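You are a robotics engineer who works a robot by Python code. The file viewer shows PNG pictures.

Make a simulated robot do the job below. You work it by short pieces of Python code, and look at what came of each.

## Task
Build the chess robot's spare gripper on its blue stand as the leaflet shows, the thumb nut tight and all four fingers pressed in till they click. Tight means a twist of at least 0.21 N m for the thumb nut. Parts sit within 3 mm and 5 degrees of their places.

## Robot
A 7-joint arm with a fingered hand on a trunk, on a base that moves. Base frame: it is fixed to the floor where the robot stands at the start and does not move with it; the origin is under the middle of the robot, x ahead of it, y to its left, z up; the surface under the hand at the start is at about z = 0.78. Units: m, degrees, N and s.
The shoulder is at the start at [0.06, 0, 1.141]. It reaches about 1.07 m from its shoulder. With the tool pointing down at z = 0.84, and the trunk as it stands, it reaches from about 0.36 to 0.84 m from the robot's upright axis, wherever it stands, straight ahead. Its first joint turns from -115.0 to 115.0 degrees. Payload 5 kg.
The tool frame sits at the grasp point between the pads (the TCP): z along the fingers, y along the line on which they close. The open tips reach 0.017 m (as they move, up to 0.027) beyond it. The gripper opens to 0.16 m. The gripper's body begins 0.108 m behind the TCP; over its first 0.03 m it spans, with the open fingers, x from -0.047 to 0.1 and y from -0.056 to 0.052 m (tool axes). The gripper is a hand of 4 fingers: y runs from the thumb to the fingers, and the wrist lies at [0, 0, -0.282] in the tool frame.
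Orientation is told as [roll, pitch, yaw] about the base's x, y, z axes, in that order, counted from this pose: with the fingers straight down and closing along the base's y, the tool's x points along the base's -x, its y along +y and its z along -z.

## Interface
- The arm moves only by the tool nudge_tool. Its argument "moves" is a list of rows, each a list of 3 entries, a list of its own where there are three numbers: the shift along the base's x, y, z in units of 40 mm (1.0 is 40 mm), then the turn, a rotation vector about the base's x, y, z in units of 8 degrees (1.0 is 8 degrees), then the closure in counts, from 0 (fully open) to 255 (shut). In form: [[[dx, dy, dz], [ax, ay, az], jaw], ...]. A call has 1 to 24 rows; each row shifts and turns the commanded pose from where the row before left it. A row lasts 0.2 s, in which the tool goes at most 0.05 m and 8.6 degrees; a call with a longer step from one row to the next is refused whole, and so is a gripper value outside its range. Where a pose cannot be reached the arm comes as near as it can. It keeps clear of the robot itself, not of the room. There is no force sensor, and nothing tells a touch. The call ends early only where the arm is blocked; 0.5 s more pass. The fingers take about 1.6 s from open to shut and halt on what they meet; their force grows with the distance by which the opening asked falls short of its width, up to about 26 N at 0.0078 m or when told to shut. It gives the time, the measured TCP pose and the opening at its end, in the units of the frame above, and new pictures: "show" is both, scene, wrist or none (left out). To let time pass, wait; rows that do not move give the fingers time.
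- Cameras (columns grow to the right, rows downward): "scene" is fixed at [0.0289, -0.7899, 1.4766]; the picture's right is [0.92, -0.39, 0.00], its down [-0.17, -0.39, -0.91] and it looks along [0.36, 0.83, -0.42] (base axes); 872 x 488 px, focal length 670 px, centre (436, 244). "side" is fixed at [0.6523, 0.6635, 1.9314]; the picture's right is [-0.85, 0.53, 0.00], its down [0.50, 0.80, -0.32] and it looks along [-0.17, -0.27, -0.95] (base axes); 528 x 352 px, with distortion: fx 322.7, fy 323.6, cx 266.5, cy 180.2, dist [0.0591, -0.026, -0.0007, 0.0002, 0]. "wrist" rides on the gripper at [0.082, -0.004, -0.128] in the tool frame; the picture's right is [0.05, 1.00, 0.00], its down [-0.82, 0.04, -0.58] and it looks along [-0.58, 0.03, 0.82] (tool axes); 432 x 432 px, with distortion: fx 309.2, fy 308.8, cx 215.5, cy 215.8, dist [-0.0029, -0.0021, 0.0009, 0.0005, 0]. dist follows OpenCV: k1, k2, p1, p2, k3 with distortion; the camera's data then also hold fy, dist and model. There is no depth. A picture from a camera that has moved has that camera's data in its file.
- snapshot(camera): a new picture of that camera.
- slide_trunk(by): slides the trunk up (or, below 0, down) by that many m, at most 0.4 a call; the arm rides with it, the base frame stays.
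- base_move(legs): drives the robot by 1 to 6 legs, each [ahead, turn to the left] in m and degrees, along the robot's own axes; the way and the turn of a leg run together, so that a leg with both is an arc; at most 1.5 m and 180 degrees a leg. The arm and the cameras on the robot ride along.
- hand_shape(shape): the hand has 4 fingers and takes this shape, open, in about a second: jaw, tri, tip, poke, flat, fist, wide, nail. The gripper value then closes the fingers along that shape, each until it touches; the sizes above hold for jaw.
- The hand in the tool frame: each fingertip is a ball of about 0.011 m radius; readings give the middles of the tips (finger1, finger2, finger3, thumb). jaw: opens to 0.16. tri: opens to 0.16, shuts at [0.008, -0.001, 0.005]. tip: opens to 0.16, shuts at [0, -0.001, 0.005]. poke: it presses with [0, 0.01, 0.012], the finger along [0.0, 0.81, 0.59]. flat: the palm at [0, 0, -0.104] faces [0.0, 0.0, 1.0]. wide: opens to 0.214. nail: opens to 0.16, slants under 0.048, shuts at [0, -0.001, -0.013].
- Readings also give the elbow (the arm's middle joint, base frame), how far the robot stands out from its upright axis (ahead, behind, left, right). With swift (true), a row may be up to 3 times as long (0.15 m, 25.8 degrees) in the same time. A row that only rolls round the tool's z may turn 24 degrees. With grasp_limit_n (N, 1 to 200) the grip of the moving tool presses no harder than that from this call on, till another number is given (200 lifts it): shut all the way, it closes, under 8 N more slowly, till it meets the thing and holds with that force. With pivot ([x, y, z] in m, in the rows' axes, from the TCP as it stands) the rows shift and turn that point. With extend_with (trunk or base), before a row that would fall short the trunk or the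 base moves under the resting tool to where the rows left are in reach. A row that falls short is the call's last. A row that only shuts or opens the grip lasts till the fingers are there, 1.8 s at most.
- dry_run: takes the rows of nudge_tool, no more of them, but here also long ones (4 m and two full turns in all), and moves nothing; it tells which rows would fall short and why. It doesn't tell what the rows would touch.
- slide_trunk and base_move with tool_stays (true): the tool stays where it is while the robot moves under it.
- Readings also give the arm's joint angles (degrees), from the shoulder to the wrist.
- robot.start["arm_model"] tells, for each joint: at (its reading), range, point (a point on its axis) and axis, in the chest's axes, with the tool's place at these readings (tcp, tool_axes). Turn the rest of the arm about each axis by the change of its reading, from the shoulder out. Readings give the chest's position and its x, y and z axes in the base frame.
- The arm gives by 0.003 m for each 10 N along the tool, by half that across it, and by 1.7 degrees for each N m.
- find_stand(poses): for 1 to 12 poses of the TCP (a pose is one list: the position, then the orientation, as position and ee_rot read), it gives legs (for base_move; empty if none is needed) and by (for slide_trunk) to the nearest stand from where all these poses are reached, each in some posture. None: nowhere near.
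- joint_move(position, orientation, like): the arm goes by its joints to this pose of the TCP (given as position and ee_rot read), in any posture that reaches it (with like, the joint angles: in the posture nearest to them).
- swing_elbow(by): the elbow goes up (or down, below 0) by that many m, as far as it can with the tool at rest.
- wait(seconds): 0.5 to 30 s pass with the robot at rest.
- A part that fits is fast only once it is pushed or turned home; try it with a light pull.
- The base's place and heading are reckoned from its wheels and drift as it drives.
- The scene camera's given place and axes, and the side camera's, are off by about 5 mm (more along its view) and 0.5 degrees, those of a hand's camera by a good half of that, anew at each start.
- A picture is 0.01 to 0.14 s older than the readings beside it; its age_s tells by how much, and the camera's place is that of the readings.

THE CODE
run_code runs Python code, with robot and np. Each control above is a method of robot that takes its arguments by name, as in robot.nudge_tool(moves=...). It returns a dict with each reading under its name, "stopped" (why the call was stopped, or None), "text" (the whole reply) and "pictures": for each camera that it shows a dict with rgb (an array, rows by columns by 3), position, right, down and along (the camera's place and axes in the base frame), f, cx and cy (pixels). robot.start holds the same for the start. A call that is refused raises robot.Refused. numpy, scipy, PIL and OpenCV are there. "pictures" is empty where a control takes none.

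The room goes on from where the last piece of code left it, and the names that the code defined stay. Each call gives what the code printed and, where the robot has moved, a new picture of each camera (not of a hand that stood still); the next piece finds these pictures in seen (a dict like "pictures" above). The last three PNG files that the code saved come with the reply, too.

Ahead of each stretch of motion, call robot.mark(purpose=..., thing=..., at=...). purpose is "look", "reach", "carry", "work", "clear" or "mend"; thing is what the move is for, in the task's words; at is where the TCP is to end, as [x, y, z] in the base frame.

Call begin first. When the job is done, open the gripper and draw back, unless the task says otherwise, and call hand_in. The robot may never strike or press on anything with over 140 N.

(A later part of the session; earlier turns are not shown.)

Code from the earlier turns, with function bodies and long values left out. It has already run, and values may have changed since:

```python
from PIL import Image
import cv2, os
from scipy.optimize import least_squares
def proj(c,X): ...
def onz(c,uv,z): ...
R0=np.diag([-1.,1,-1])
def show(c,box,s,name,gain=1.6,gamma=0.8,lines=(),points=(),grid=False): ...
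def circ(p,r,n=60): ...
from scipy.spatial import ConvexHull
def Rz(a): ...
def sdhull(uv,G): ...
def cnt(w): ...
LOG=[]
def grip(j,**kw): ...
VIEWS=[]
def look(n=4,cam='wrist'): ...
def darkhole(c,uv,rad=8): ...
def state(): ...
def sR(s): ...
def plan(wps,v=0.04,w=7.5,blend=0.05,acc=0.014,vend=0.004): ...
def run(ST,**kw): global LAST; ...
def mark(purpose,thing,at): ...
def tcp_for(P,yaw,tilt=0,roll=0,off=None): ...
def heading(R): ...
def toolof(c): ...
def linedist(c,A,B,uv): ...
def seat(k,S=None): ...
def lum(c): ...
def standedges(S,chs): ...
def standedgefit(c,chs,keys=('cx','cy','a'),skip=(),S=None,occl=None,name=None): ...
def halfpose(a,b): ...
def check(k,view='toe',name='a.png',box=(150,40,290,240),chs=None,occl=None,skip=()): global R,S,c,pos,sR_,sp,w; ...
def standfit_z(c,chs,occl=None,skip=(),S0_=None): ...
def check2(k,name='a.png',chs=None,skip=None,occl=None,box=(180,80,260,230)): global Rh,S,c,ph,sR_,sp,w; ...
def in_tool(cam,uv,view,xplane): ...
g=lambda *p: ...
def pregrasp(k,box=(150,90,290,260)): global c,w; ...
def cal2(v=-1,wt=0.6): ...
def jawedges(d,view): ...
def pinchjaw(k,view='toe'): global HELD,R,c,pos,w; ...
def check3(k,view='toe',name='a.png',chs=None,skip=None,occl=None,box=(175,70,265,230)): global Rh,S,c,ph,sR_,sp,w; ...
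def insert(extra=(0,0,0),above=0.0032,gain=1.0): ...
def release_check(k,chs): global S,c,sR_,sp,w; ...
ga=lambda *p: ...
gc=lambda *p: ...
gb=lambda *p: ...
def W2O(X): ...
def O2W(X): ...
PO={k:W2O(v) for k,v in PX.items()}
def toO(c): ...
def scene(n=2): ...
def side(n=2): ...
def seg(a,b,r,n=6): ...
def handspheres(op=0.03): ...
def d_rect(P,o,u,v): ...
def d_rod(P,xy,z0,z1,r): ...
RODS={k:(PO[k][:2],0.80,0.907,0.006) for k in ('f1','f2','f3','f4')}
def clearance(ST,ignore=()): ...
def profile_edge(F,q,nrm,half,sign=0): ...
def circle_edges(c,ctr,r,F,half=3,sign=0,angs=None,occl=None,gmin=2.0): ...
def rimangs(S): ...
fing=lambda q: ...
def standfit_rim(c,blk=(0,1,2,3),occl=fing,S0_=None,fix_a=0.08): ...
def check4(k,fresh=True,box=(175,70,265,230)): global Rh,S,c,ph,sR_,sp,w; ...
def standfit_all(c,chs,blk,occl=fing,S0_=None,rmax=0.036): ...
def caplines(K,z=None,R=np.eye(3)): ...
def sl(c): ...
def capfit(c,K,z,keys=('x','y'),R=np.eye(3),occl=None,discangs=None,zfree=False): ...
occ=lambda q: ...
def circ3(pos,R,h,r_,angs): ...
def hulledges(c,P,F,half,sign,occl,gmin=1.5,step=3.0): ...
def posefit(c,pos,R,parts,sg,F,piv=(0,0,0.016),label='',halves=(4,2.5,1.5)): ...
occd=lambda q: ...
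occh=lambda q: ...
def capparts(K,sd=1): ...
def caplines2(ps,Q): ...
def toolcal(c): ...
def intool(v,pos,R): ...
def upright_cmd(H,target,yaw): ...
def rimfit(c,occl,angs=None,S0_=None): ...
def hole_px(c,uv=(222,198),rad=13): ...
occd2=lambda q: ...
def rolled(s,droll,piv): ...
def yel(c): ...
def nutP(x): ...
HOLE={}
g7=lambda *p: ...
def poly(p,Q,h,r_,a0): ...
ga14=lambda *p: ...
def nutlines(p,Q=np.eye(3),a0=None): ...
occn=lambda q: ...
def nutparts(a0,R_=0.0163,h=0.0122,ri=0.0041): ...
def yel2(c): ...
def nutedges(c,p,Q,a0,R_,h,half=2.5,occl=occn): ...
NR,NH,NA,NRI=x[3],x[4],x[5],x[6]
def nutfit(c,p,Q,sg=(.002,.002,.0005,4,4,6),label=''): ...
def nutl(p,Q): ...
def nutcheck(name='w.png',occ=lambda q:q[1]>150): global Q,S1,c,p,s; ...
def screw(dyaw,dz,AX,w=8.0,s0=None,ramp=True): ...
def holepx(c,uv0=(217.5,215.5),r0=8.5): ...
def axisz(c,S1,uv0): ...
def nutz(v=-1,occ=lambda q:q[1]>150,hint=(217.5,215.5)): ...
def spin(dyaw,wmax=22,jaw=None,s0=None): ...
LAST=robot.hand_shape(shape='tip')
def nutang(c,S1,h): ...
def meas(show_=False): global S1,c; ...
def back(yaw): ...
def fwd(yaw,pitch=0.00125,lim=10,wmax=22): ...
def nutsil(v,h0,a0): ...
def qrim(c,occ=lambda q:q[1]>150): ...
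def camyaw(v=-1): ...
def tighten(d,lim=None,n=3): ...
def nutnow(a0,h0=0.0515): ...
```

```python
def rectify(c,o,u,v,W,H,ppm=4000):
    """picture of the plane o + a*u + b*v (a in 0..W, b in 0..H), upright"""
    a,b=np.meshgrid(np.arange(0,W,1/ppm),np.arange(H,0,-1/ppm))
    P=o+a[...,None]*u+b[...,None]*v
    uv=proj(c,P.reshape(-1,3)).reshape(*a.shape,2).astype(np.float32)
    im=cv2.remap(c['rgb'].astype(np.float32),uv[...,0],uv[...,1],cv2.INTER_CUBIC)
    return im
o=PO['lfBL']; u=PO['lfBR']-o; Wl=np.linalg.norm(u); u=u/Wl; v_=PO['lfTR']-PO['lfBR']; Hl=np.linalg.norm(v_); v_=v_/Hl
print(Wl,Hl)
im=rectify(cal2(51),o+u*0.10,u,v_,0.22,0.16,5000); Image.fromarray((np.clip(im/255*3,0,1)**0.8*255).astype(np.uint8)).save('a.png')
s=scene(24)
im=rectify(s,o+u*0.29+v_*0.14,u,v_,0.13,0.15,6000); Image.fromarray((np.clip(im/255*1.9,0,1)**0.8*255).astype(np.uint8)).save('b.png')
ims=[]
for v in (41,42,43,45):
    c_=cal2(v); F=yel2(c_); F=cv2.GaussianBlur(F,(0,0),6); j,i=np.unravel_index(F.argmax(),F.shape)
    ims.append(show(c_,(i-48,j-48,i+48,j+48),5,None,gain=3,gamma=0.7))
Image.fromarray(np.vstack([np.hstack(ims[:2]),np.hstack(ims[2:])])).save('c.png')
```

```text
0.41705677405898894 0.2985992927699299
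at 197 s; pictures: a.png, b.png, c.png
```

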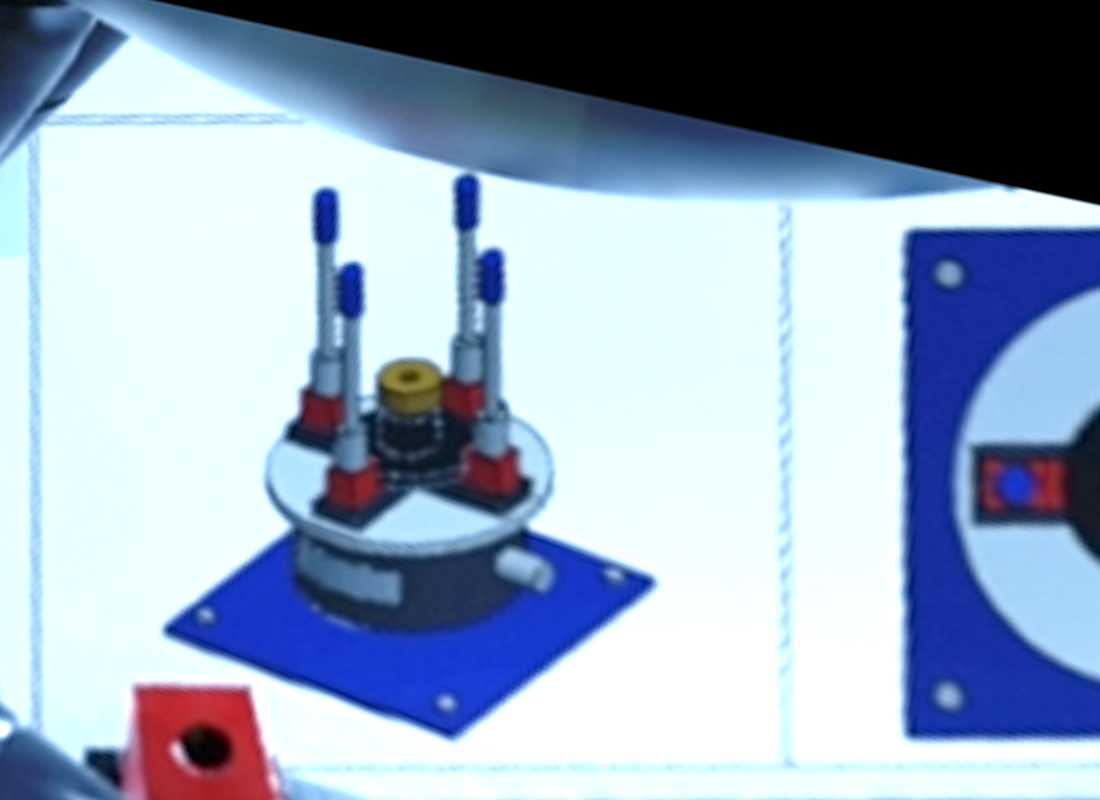

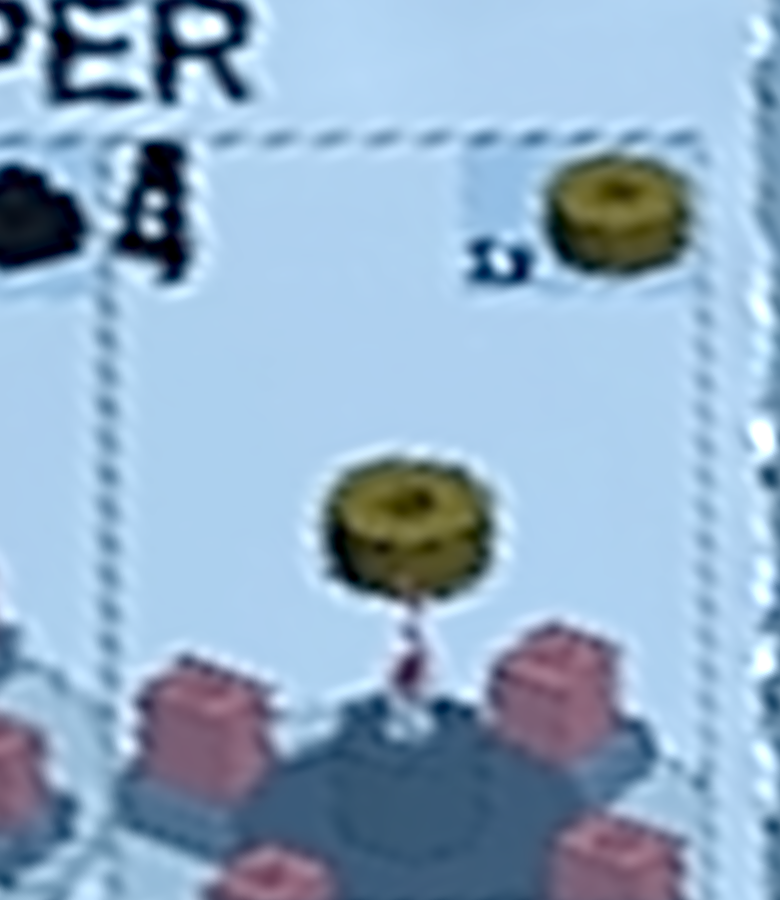

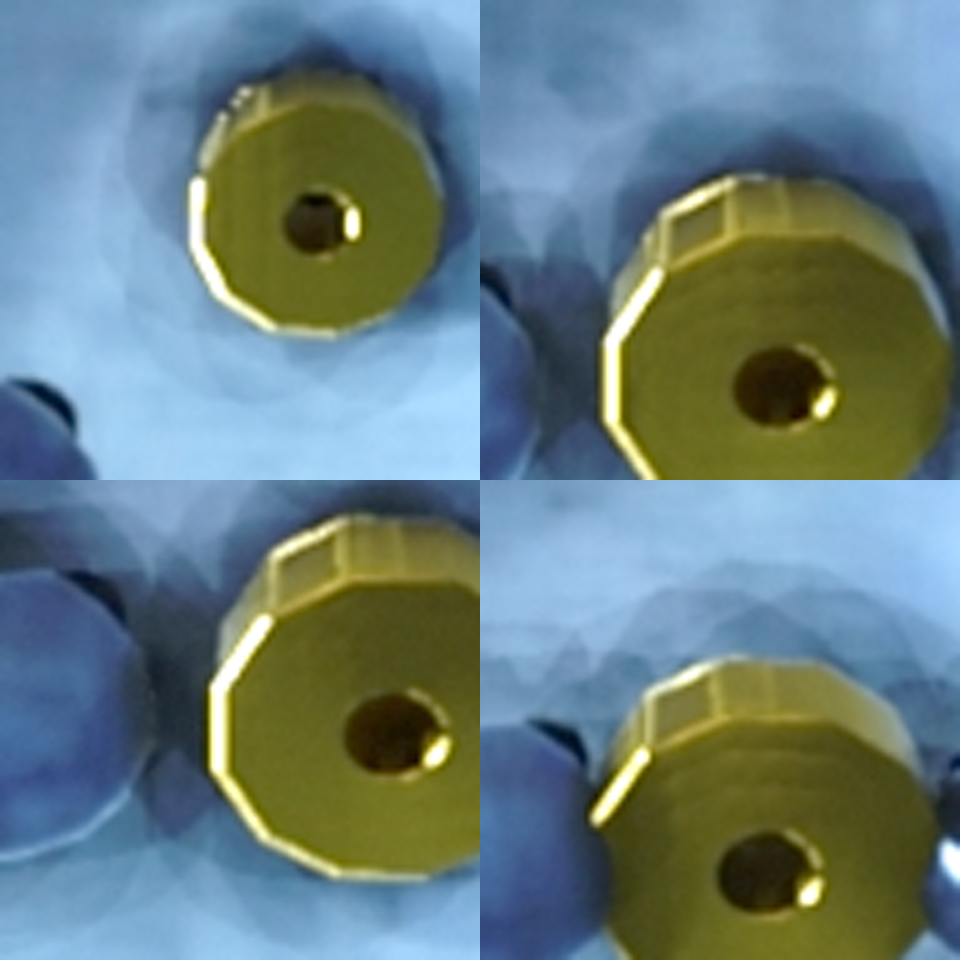

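```python
tighten(-12,200,3)
x=nutnow(2)
mark('clear','thumb nut, let go',state()[:3])
grip(cnt(0.044))
x=nutnow(2)
```

```text
t 198.3 pos [0.446, 0.4995, 0.9089] rot [-0.1, -0.1, 90.2] err mm [ 1.6 -0.3  0.4] deg [ 0.1 -0.1  0.7] w 0.0269 stopped None
   tips [-0.0002, 0.022, 0.0043] [0.0001, -0.0246, 0.0027] joints [-85.2, 44.2, -72.3, 127.5, 39.9, 61.8, 154.4] chest [0.0686, 0.2206, 1.1415]
nut top 52.05 angle 2.4 R 15.98
-1 cmd -270.5 read-cmd 0.72 true-cmd by tower {1: np.float64(1.49), 3: np.float64(0.76)}
t 199.8 pos [0.446, 0.4996, 0.9088] rot [-0.1, -0.1, 89.2] err mm [ 1.6 -0.2  0.3] deg [ 0.1 -0.1 -0.3] w 0.0442 stopped None
   tips [0.0, 0.0311, 0.0061] [0.0003, -0.034, 0.0042] joints [-85.2, 44.4, -72.5, 127.5, 40.1, 62.0, 155.1] chest [0.0684, 0.2205, 1.1415]
nut top 52.41 angle 2.6 R 15.97
-1 cmd -270.5 read-cmd -0.23 true-cmd by tower {1: np.float64(0.08), 3: np.float64(-0.59)}
at 200 s; pictures: scene, wrist, side, w.png
```

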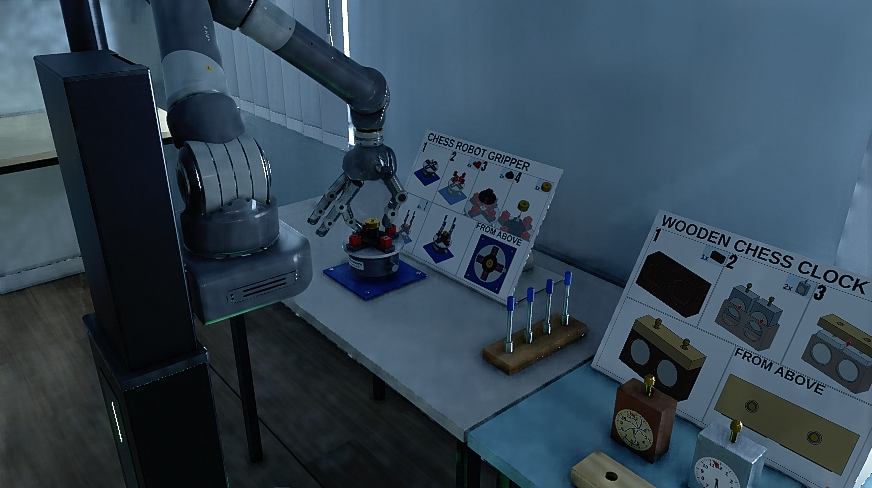

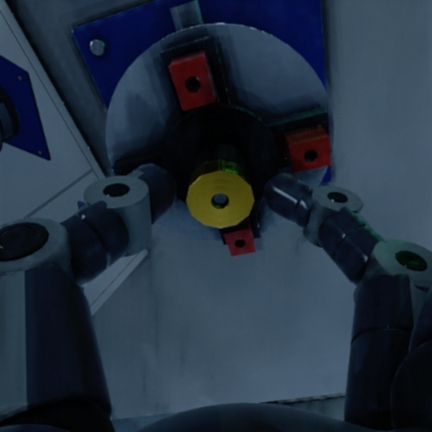

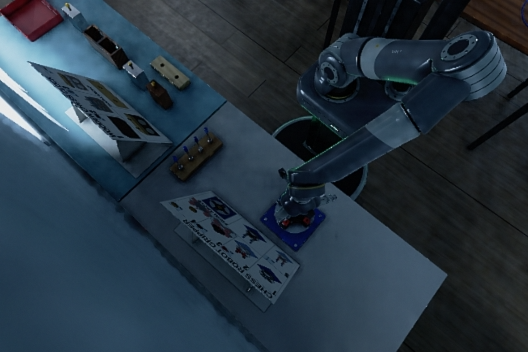

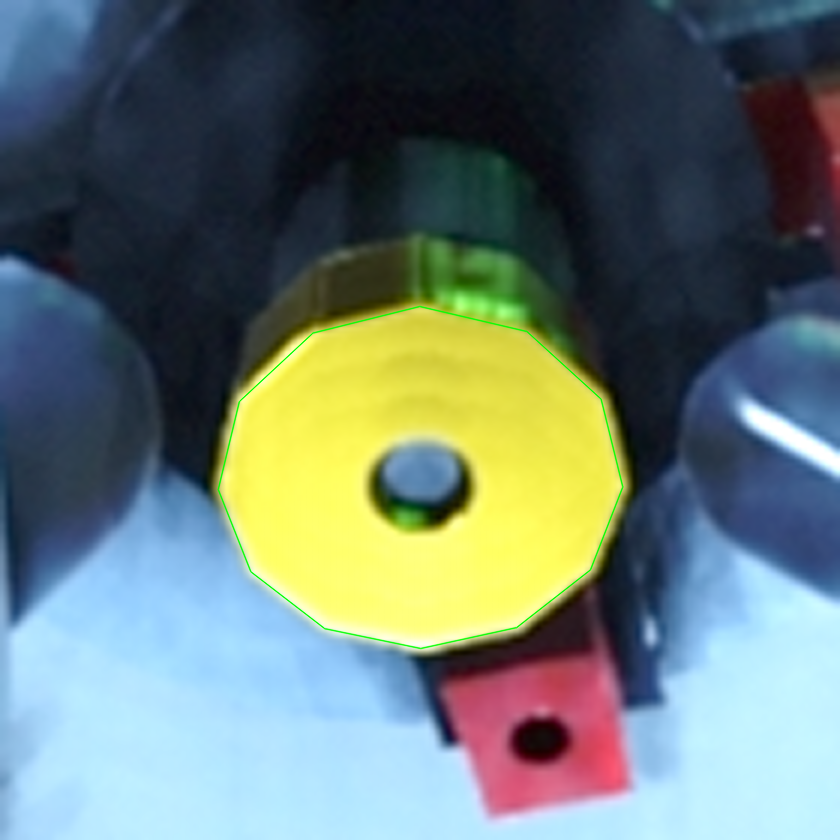

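```python
s=scene(24); sd=side(16)
def rodlines(x,y,zb,d,R=np.eye(3)):
    o=np.array([x,y,zb]); return [circ([0,0,h],r_)@R.T+o for h,r_ in ((0,d['rc']),(d['hc'],d['rc']),(d['hc'],d['rs']),(d['hb'],d['rb']),(d['L']-0.002,d['rb']))]
RD=dict(rc=0.007,hc=0.02,rs=0.004,rb=0.006,hb=0.085,L=0.111)
L=[]
for k in ('f1','f2','f3','f4'): L+=rodlines(*RODS[k][0],0.80,RD)
show(s,(485,260,600,370),8,'s.png',lines=L)
show(s,(485,260,600,370),8,'s0.png')
print([(round(c_['jaw']),r_['fingertips'][0],r_['fingertips'][2]) for c_,r_ in LOG[-14:]])
s0=state(); pA=np.r_[RODS['f1'][0],0.937]
wps=[dict(dp=[0,0,0.035],blend=0.02,yaw=-262),dict(p=pA+[-0.01,0.035,0.015],yaw=25,jaw=cnt(0.032),blend=0.04),dict(p=pA,yaw=35)]
ST=plan(wps,v=0.032,w=18,acc=0.01); print(len(ST)); print(ST[:,:4].round(3))
clearance(ST)
```

```text
[(255, [0.0304, 0.1099, -0.0026], [-0.03, 0.1114, -0.0063]), (255, [0.0303, 0.0974, 0.0046], [-0.0302, 0.0945, 0.0047]), (190, [0.0298, 0.1247, -0.0145], [-0.0302, 0.121, -0.0113]), (222, [0.0302, 0.0969, 0.0039], [-0.0301, 0.0936, 0.0038]), (190, [0.03, 0.1251, -0.0145], [-0.0304, 0.1247, -0.015]), (222, [0.03, 0.1005, 0.0031], [-0.0301, 0.101, 0.0027]), (190, [0.0299, 0.1242, -0.0151], [-0.0293, 0.1249, -0.0152]), (222, [0.0299, 0.095, 0.0041], [-0.0301, 0.1031, 0.0016]), (190, [0.0302, 0.1228, -0.0131], [-0.0299, 0.1226, -0.0124]), (222, [0.0297, 0.108, -0.0011], [-0.0304, 0.097, 0.0037]), (255, [0.0309, 0.1018, 0.0018], [-0.0295, 0.0942, 0.0042]), (255, [0.0309, 0.1018, 0.0018], [-0.0295, 0.0942, 0.0042]), (255, [0.0309, 0.1018, 0.0018], [-0.0295, 0.0942, 0.0042]), (185, [0.0294, 0.1203, -0.0108], [-0.0302, 0.1236, -0.0138])]
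21
[[   0.444    0.5      0.917 -268.418]
 [   0.445    0.498    0.935 -263.092]
 [   0.449    0.481    0.944 -247.834]
 [   0.456    0.458    0.944 -230.389]
 [   0.462    0.435    0.945 -212.945]
 [   0.468    0.412    0.945 -195.501]
 [   0.474    0.389    0.946 -178.057]
 [   0.48     0.366    0.946 -160.613]
 [   0.486    0.343    0.947 -143.169]
 [   0.493    0.32     0.948 -125.725]
 [   0.499    0.297    0.948 -108.281]
 [   0.505    0.274    0.949  -90.837]
 [   0.511    0.251    0.949  -73.392]
 [   0.517    0.228    0.95   -55.948]
 [   0.523    0.205    0.95   -38.504]
 [   0.53     0.182    0.951  -21.06 ]
 [   0.536    0.159    0.951   -3.616]
 [   0.542    0.136    0.951   13.828]
 [   0.549    0.11     0.947   27.813]
 [   0.554    0.094    0.94    32.822]
 [   0.556    0.087    0.937   35.   ]]
clearance mm (row, sphere): {'post': (17, 0, 36), 'disc': (32, 0, 36), 'tower0': (10, 0, 21), 'tower1': (33, 0, 36), 'tower2': (10, 0, 36), 'tower3': (35, 0, 21), 'f1': (17, 19, 21), 'f2': (36, 19, 21)}
at 200 s; pictures: s.png, s0.png
```

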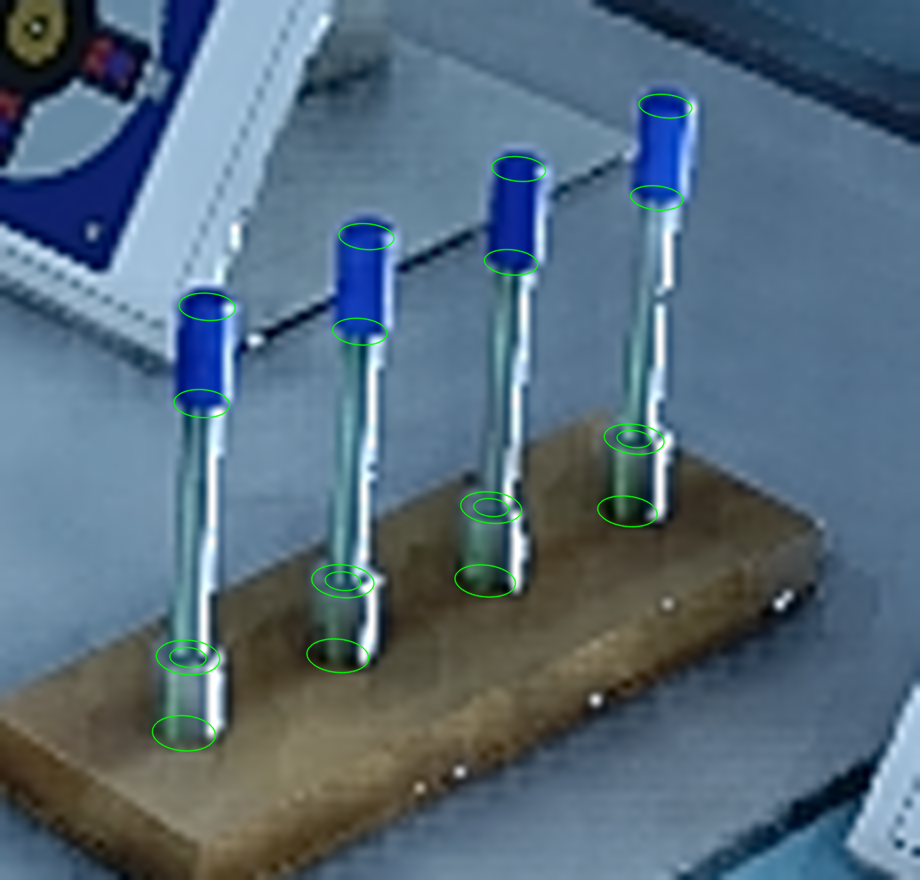

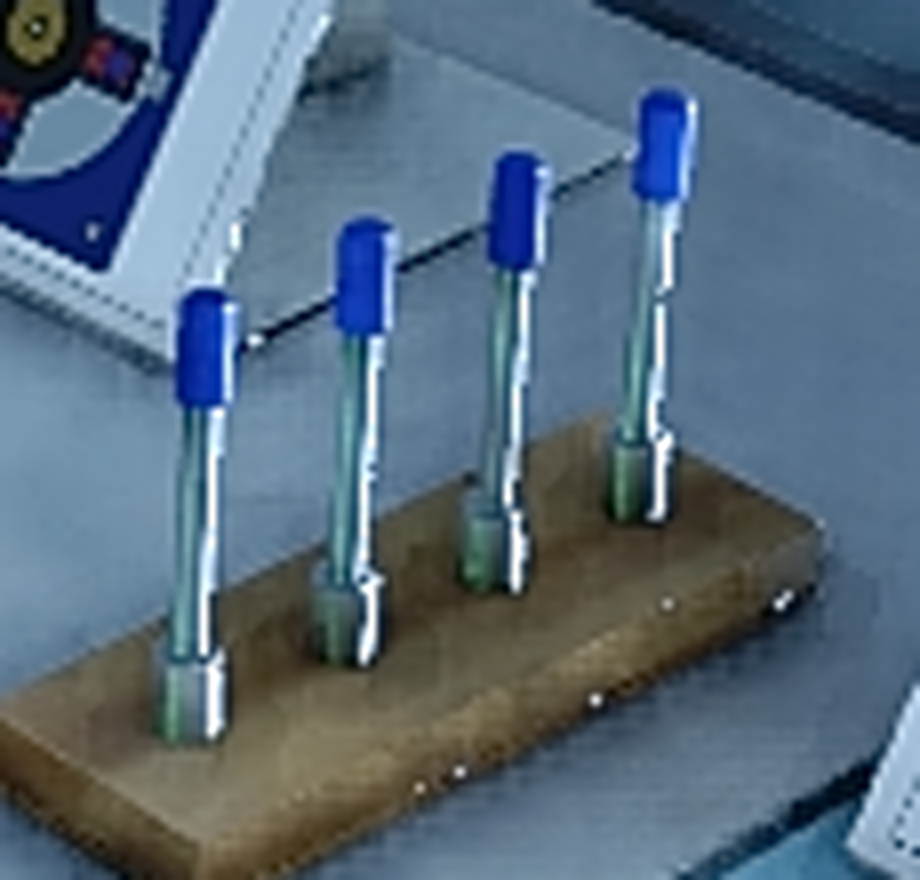

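```python
mark('reach','first finger in the rack',pA)
try:
    run(ST)
except robot.Refused as e:
    print('refused',e)
look(8); c=cal2()
L=[]
for k in ('f1','f2','f3','f4'): L+=rodlines(*RODS[k][0],0.80,RD)
show(c,(130,60,330,330),4,'w.png',lines=L,gain=2)
show(c,(130,60,330,330),4,'w0.png',gain=2)
```

```text
refused row 3 steps farther than a row can; nothing moved
code5:18: RuntimeWarning: invalid value encountered in cast
  cv2.polylines(im,[np.round(uv*16).astype(np.int32)],False,col,1,cv2.LINE_AA,4)
at 200 s; pictures: scene, wrist, side, w.png, w0.png
```

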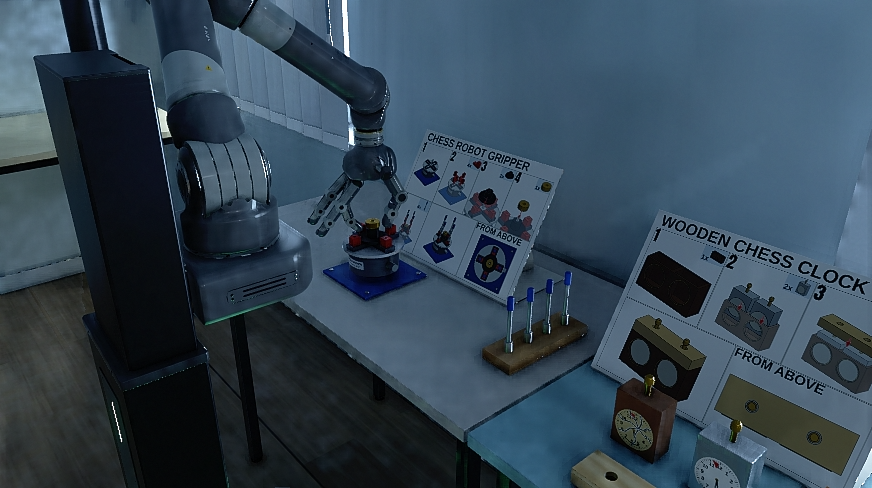

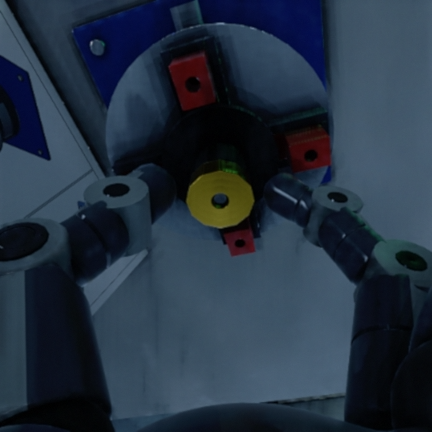

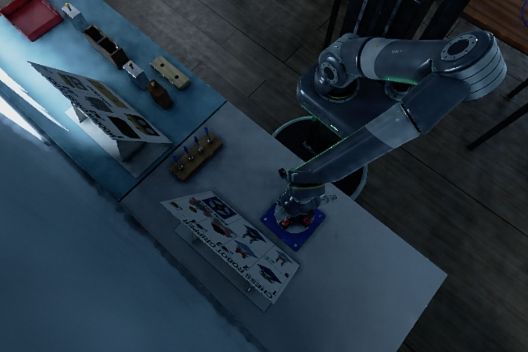

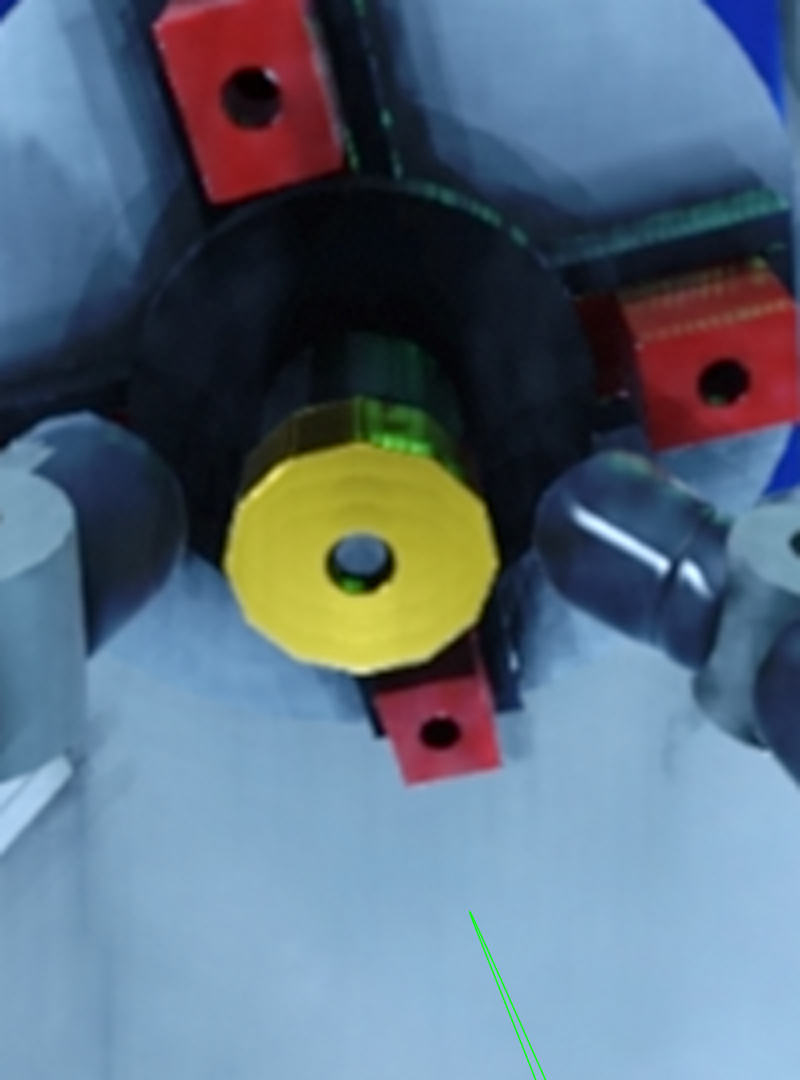

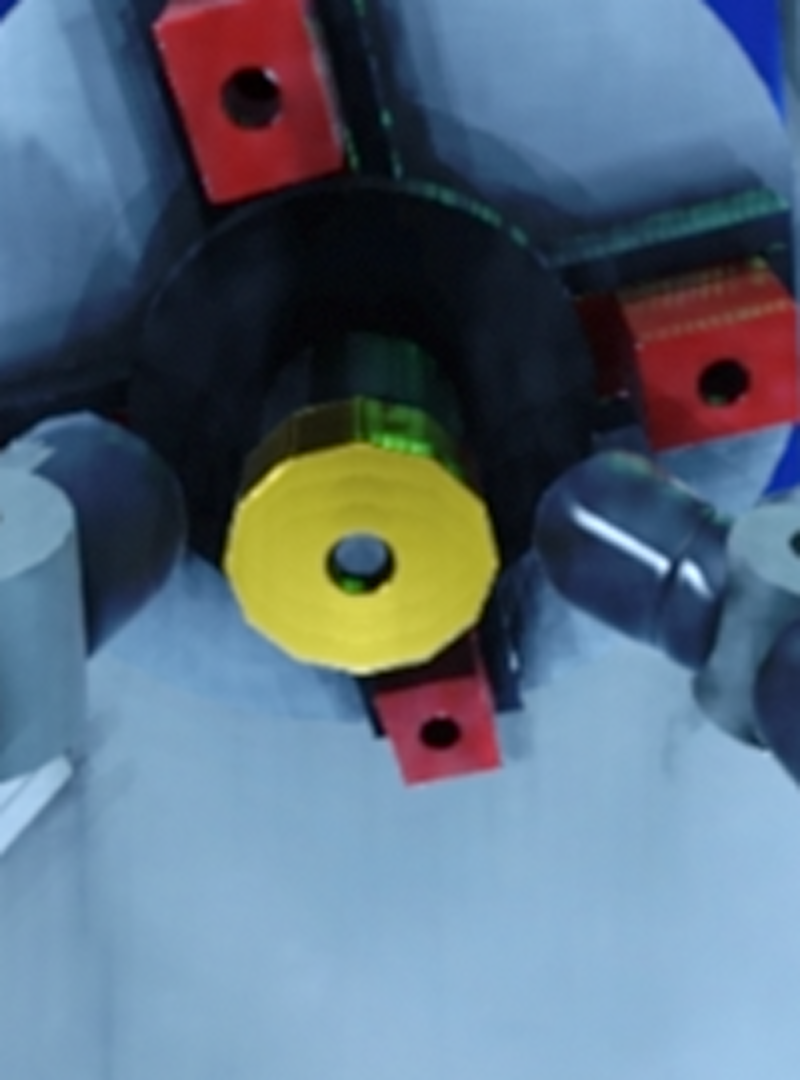

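```python
wps=[dict(dp=[0,0,0.035],blend=0.015,yaw=-258),dict(p=pA+[-0.008,0.03,0.015],yaw=15,jaw=cnt(0.032),blend=0.06),dict(p=pA,yaw=30)]
ST=plan(wps,v=0.03,w=8.4,acc=0.012); print(len(ST),np.abs(np.diff(ST[:,3])).max()); print(ST[:5,:4].round(3))
clearance(ST)
run(ST)
look(8); c=cal2()
L=[]
for k in ('f1','f2','f3','f4'): L+=rodlines(*RODS[k][0],0.80,RD)
show(c,(130,60,330,330),4,'w.png',lines=L,gain=2)
show(c,(130,60,330,330),4,'w0.png',gain=2)
```

```text
38 8.323137304922
[[   0.444    0.5      0.916 -267.73 ]
 [   0.444    0.5      0.933 -261.68 ]
 [   0.446    0.493    0.944 -253.42 ]
 [   0.449    0.482    0.944 -245.097]
 [   0.452    0.47     0.944 -236.774]]
clearance mm (row, sphere): {'post': (17, 0, 36), 'disc': (32, 0, 36), 'tower0': (9, 0, 21), 'tower1': (33, 0, 36), 'tower2': (10, 0, 36), 'tower3': (35, 0, 21), 'f1': (18, 37, 36), 'f2': (39, 37, 21)}
t 205.0 pos [0.5138, 0.2468, 0.9491] rot [-0.1, 0.2, -78.7] err mm [ 1.4 -1.3  0. ] deg [ 0.18  0.14 -0.07] w 0.0367 stopped None
   tips [0.0005, 0.0293, 0.0059] [0.0004, -0.0305, 0.0047] joints [-22.6, 13.5, -38.2, 130.6, 1.4, 46.0, -33.8] chest [0.0679, 0.2205, 1.1409]
t 208.1 pos [0.5586, 0.0862, 0.9383] rot [0.3, -0.1, 29.8] err mm [ 2.8 -0.5  1.3] deg [ 0.31  0.06 -0.2 ] w 0.0326 stopped None
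   tips [0.0007, 0.0262, 0.0067] [-0.0004, -0.0293, 0.0042] joints [17.0, 20.9, -19.3, 119.1, -2.0, 48.3, -161.0] chest [0.0679, 0.2206, 1.1404]
at 208 s; pictures: scene, wrist, side, w.png, w0.png
```

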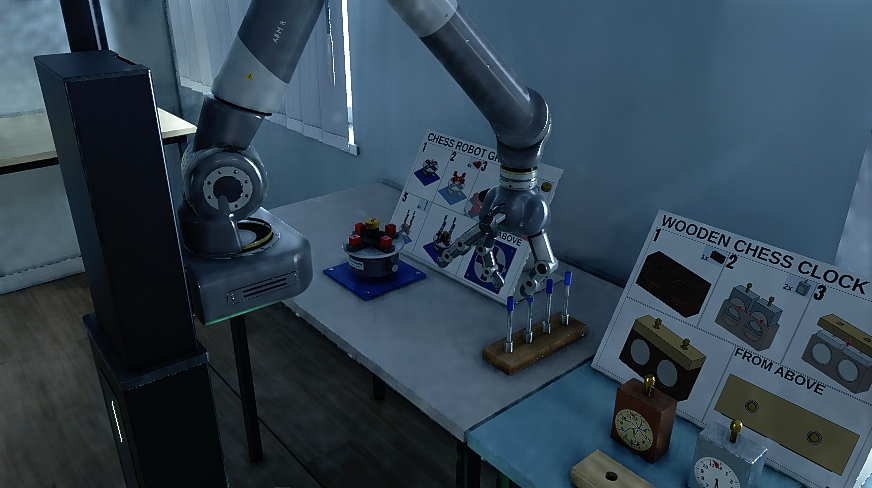

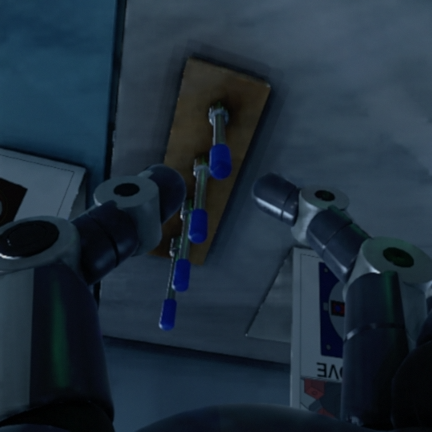

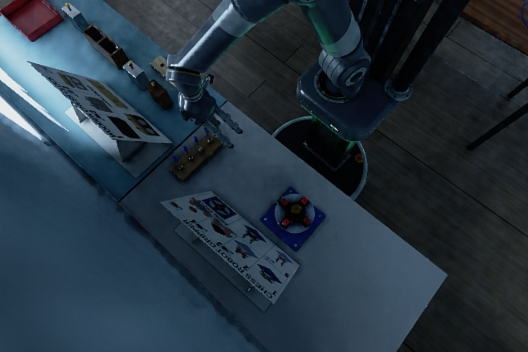

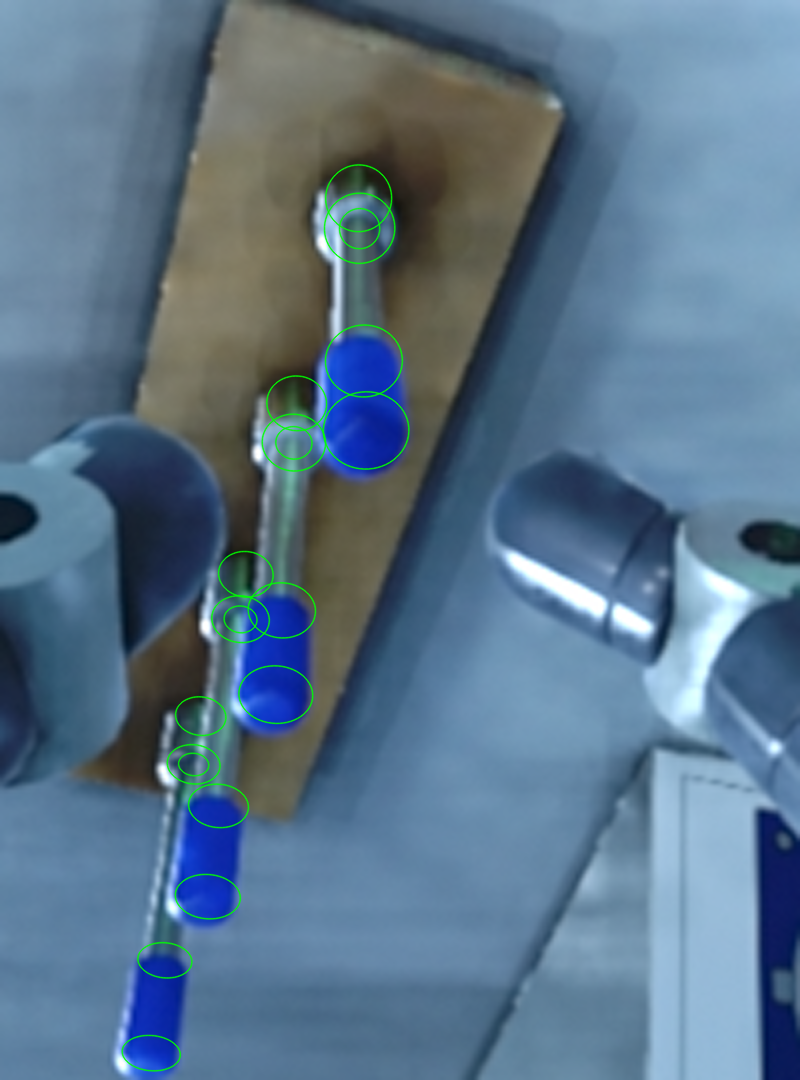

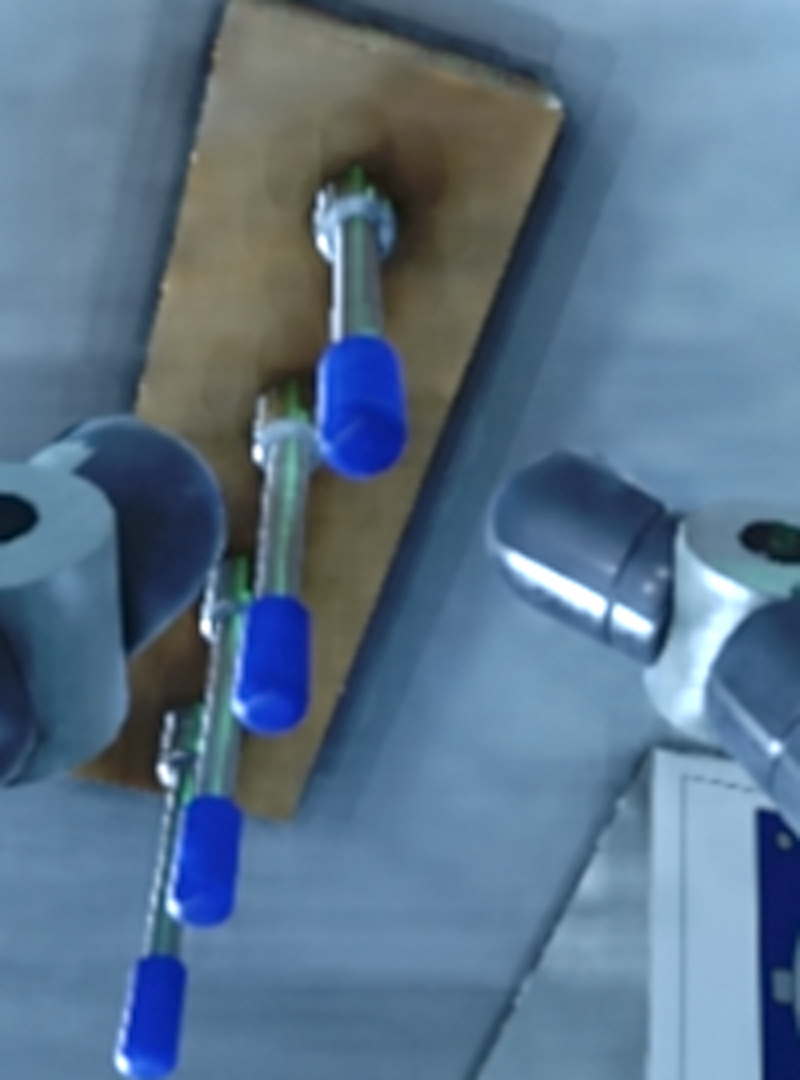

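```python
def blu(c):
    im=c['rgb'].astype(float); return im[...,2]-0.5*(im[...,0]+im[...,1])*1.25
BD=dict(rb=0.006,lb=0.026,e=0.003)
A36=np.arange(0,360,10.)
def bluepts(top,Q,d=None):
    d=d or BD; e=d['e']
    prof=[(-d['lb'],d['rb'])]+[(-e+e*np.sin(t),d['rb']-e+e*np.cos(t)) for t in np.radians([0,22,45,68,90])]
    return np.vstack([circ3(top,Q,h,r_,A36) for h,r_ in prof])
def hullline(c,P):
    uv=proj(c,P); h=ConvexHull(uv); return P[np.r_[h.vertices,h.vertices[0]]]
cA=cal2(); vA=len(VIEWS)-1; s=scene(24)
names=('f1','f2','f3','f4')
X=np.r_[np.concatenate([np.r_[RODS[k][0]] for k in names]),0.911,0.006,0.026,0.003]
for half in (3,2,1.5):
    d=dict(rb=X[9],lb=X[10],e=X[11]); UU=[]
    for i in range(4):
        P=bluepts(np.r_[X[2*i:2*i+2],X[8]],np.eye(3),d)
        UU.append([hulledges(c_,P,blu(c_),half,-1,None,gmin=2,step=1.0) for c_ in (cA,s)])
    def res(X):
        d=dict(rb=X[9],lb=X[10],e=X[11]); r=[]
        for i in range(4):
            P=bluepts(np.r_[X[2*i:2*i+2],X[8]],np.eye(3),d)
            r+=[sdhull(proj(cA,P),UU[i][0]),0.7*sdhull(proj(s,P),UU[i][1])]
        return np.concatenate(r)
    sol=least_squares(res,X,x_scale=0.001,loss='cauchy',f_scale=0.4); X=sol.x
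print(X.round(4),np.percentile(np.abs(sol.fun),[50,80,95]))
BD=dict(rb=X[9],lb=X[10],e=X[11])
L=[hullline(cA,bluepts(np.r_[X[2*i:2*i+2],X[8]],np.eye(3))) for i in range(4)]
show(cA,(140,90,260,335),5,'w.png',lines=L,gain=2)
show(s,(495,262,585,320),10,'s.png',lines=[hullline(s,bluepts(np.r_[X[2*i:2*i+2],X[8]],np.eye(3))) for i in range(4)])
print(cA['position'],VIEWS[-1]['position'])
```

```text
[ 0.5561  0.0865  0.604   0.1     0.6515  0.1135  0.6994  0.1271  0.9114  0.0058  0.0233 -0.    ] [0.2205 0.4464 0.7795]
[0.4913 0.0417 1.066 ] [0.4904 0.0416 1.0665]
at 208 s; pictures: w.png, s.png
```

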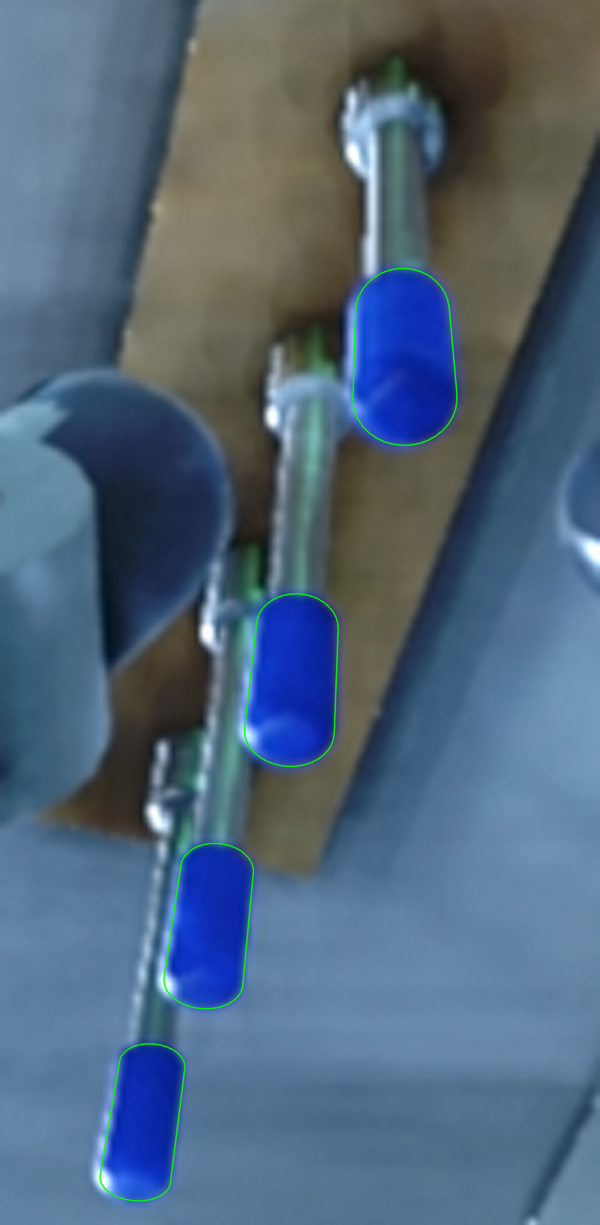

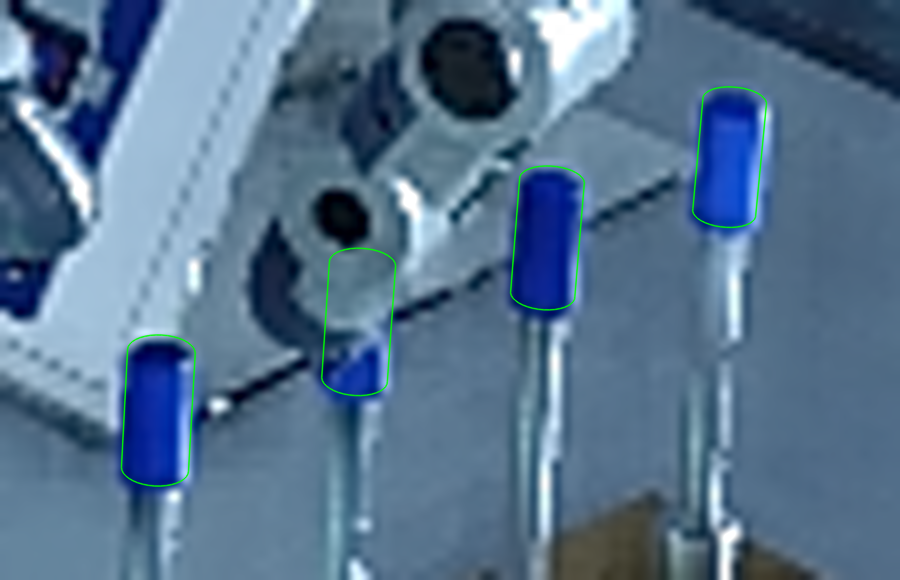

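```python
TOPS={k:np.r_[X[2*i:2*i+2]+[0.0002,-0.0003],X[8]] for i,k in enumerate(names)}
BD=dict(rb=0.006,lb=0.0233,e=0.0005)
ROLL=4.3; PIN=np.array([0,-0.0015,0.0052])
pG=tcp_for(np.r_[TOPS['f1'][:2],0.837],30,0,ROLL,off=PIN); print(pG)
ST=plan([dict(p=pG+[0,0,0.04],roll=ROLL),dict(p=pG,jaw=cnt(0.024))],v=0.025,acc=0.01); print(len(ST))
clearance(ST,ignore=('f1',))
mark('reach','first finger in the rack',pG)
run(ST)
look(8); c=cal2(); vB=len(VIEWS)-1
RD=dict(rc=0.0075,hc=0.02,rs=0.004,rb=0.006,hb=0.088,L=0.1134)
L=[]
for k in ('f1','f2'): L+=rodlines(*TOPS[k][:2],0.80,RD)
show(c,(140,120,300,400),4,'w.png',lines=L,gain=2)
show(c,(170,125,270,225),9,'w0.png',gain=2.2)
```

```text
[0.5557 0.0871 0.8423]
6
clearance mm (row, sphere): {'f2': (24, 5, 4), 'f3': (59, 5, 4)}
t 209.8 pos [0.558, 0.088, 0.8442] rot [4.3, -0.1, 29.7] err mm [2.3 0.9 1.9] deg [ 0.05 -0.09 -0.3 ] w 0.0226 stopped None
   tips [0.0004, 0.016, 0.0044] [-0.0001, -0.0217, 0.003] joints [31.8, 32.6, -4.1, 117.4, -0.8, 39.1, -158.4] chest [0.0691, 0.2205, 1.1401]
at 210 s; pictures: scene, wrist, side, w.png, w0.png
```

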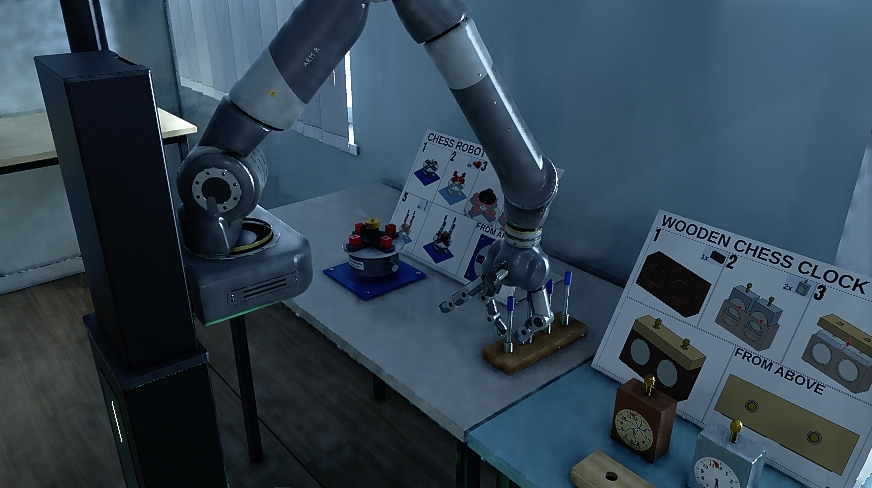

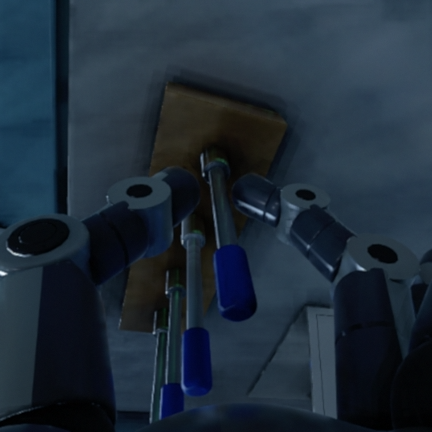

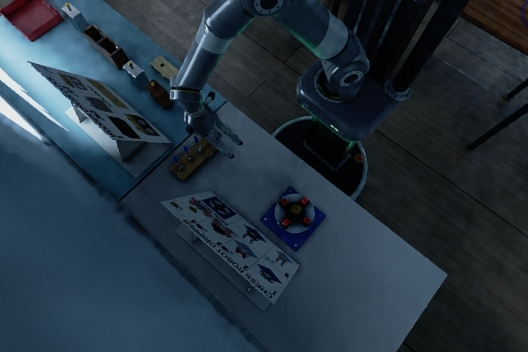

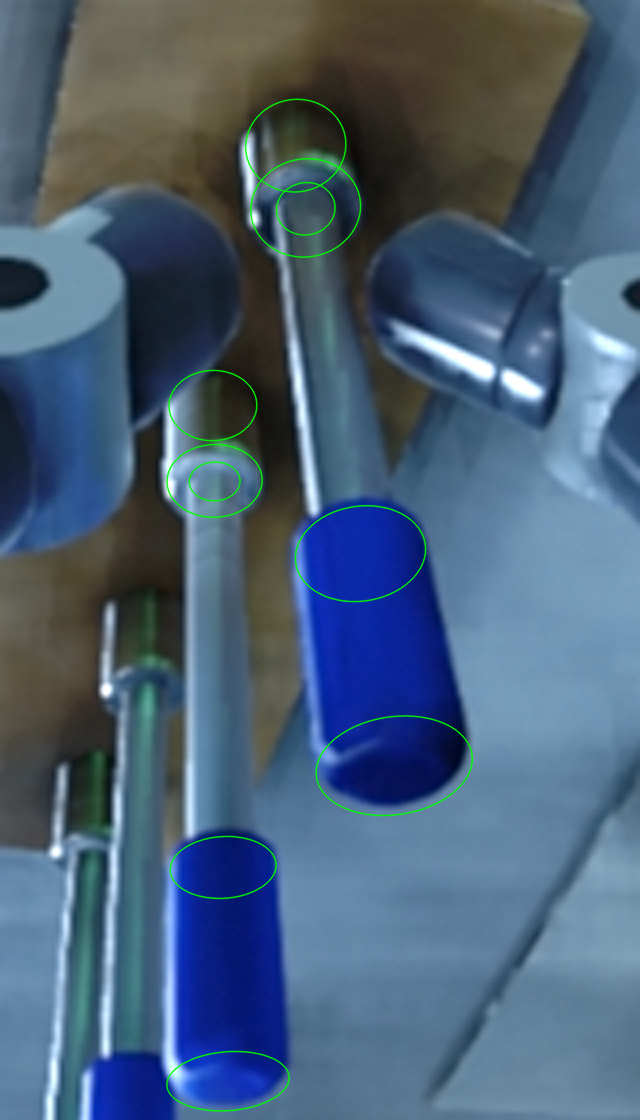

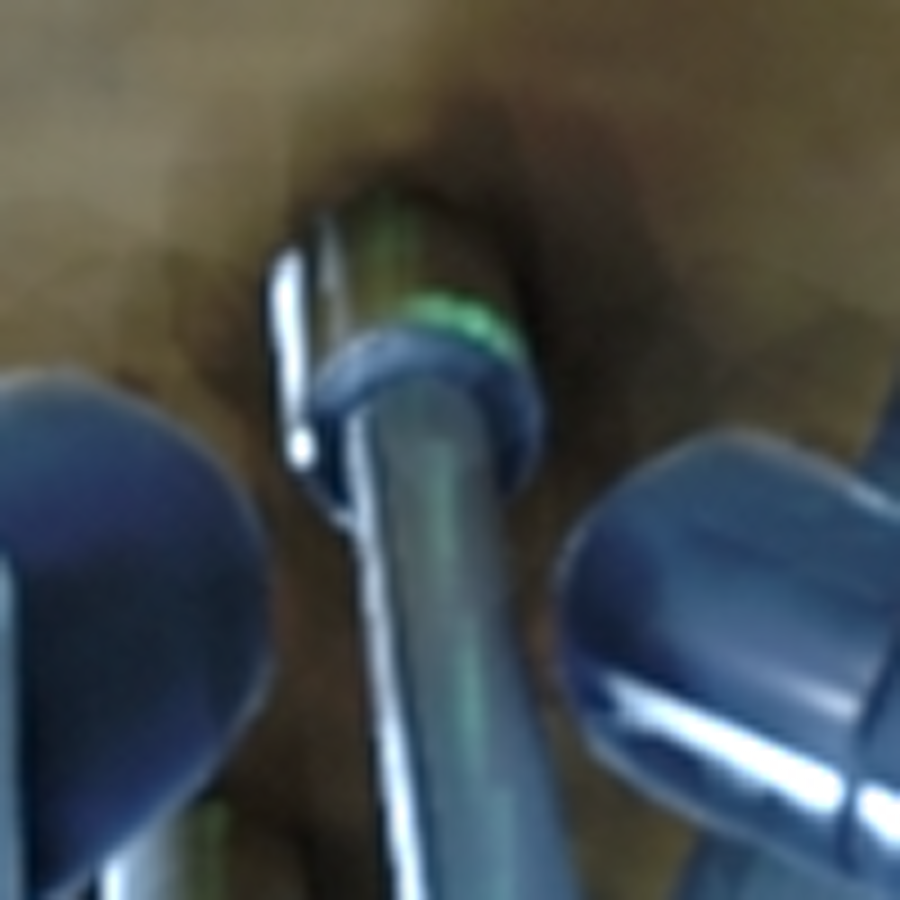

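```python
cB=cal2(vB)
def br(c):
    im=c['rgb'].astype(float); return (im[...,2]-im[...,0])/(im[...,2]+im[...,0]+10)*100
for nm,c_,box in (('a.png',cA,(165,95,240,265)),('b.png',cB,(145,140,245,340))):
    F=br(c_); x0,y0,x1,y1=box
    im=cv2.resize(np.clip((F[y0:y1,x0:x1]+30)/70,0,1),None,fx=6,fy=6,interpolation=cv2.INTER_CUBIC)
    im=(np.clip(im,0,1)*255).astype(np.uint8)
    Image.fromarray(np.hstack([np.dstack([im]*3),show(c_,box,6,None,gain=2.5,gamma=0.7)])).save(nm)
```

```text
at 210 s; pictures: a.png, b.png
```

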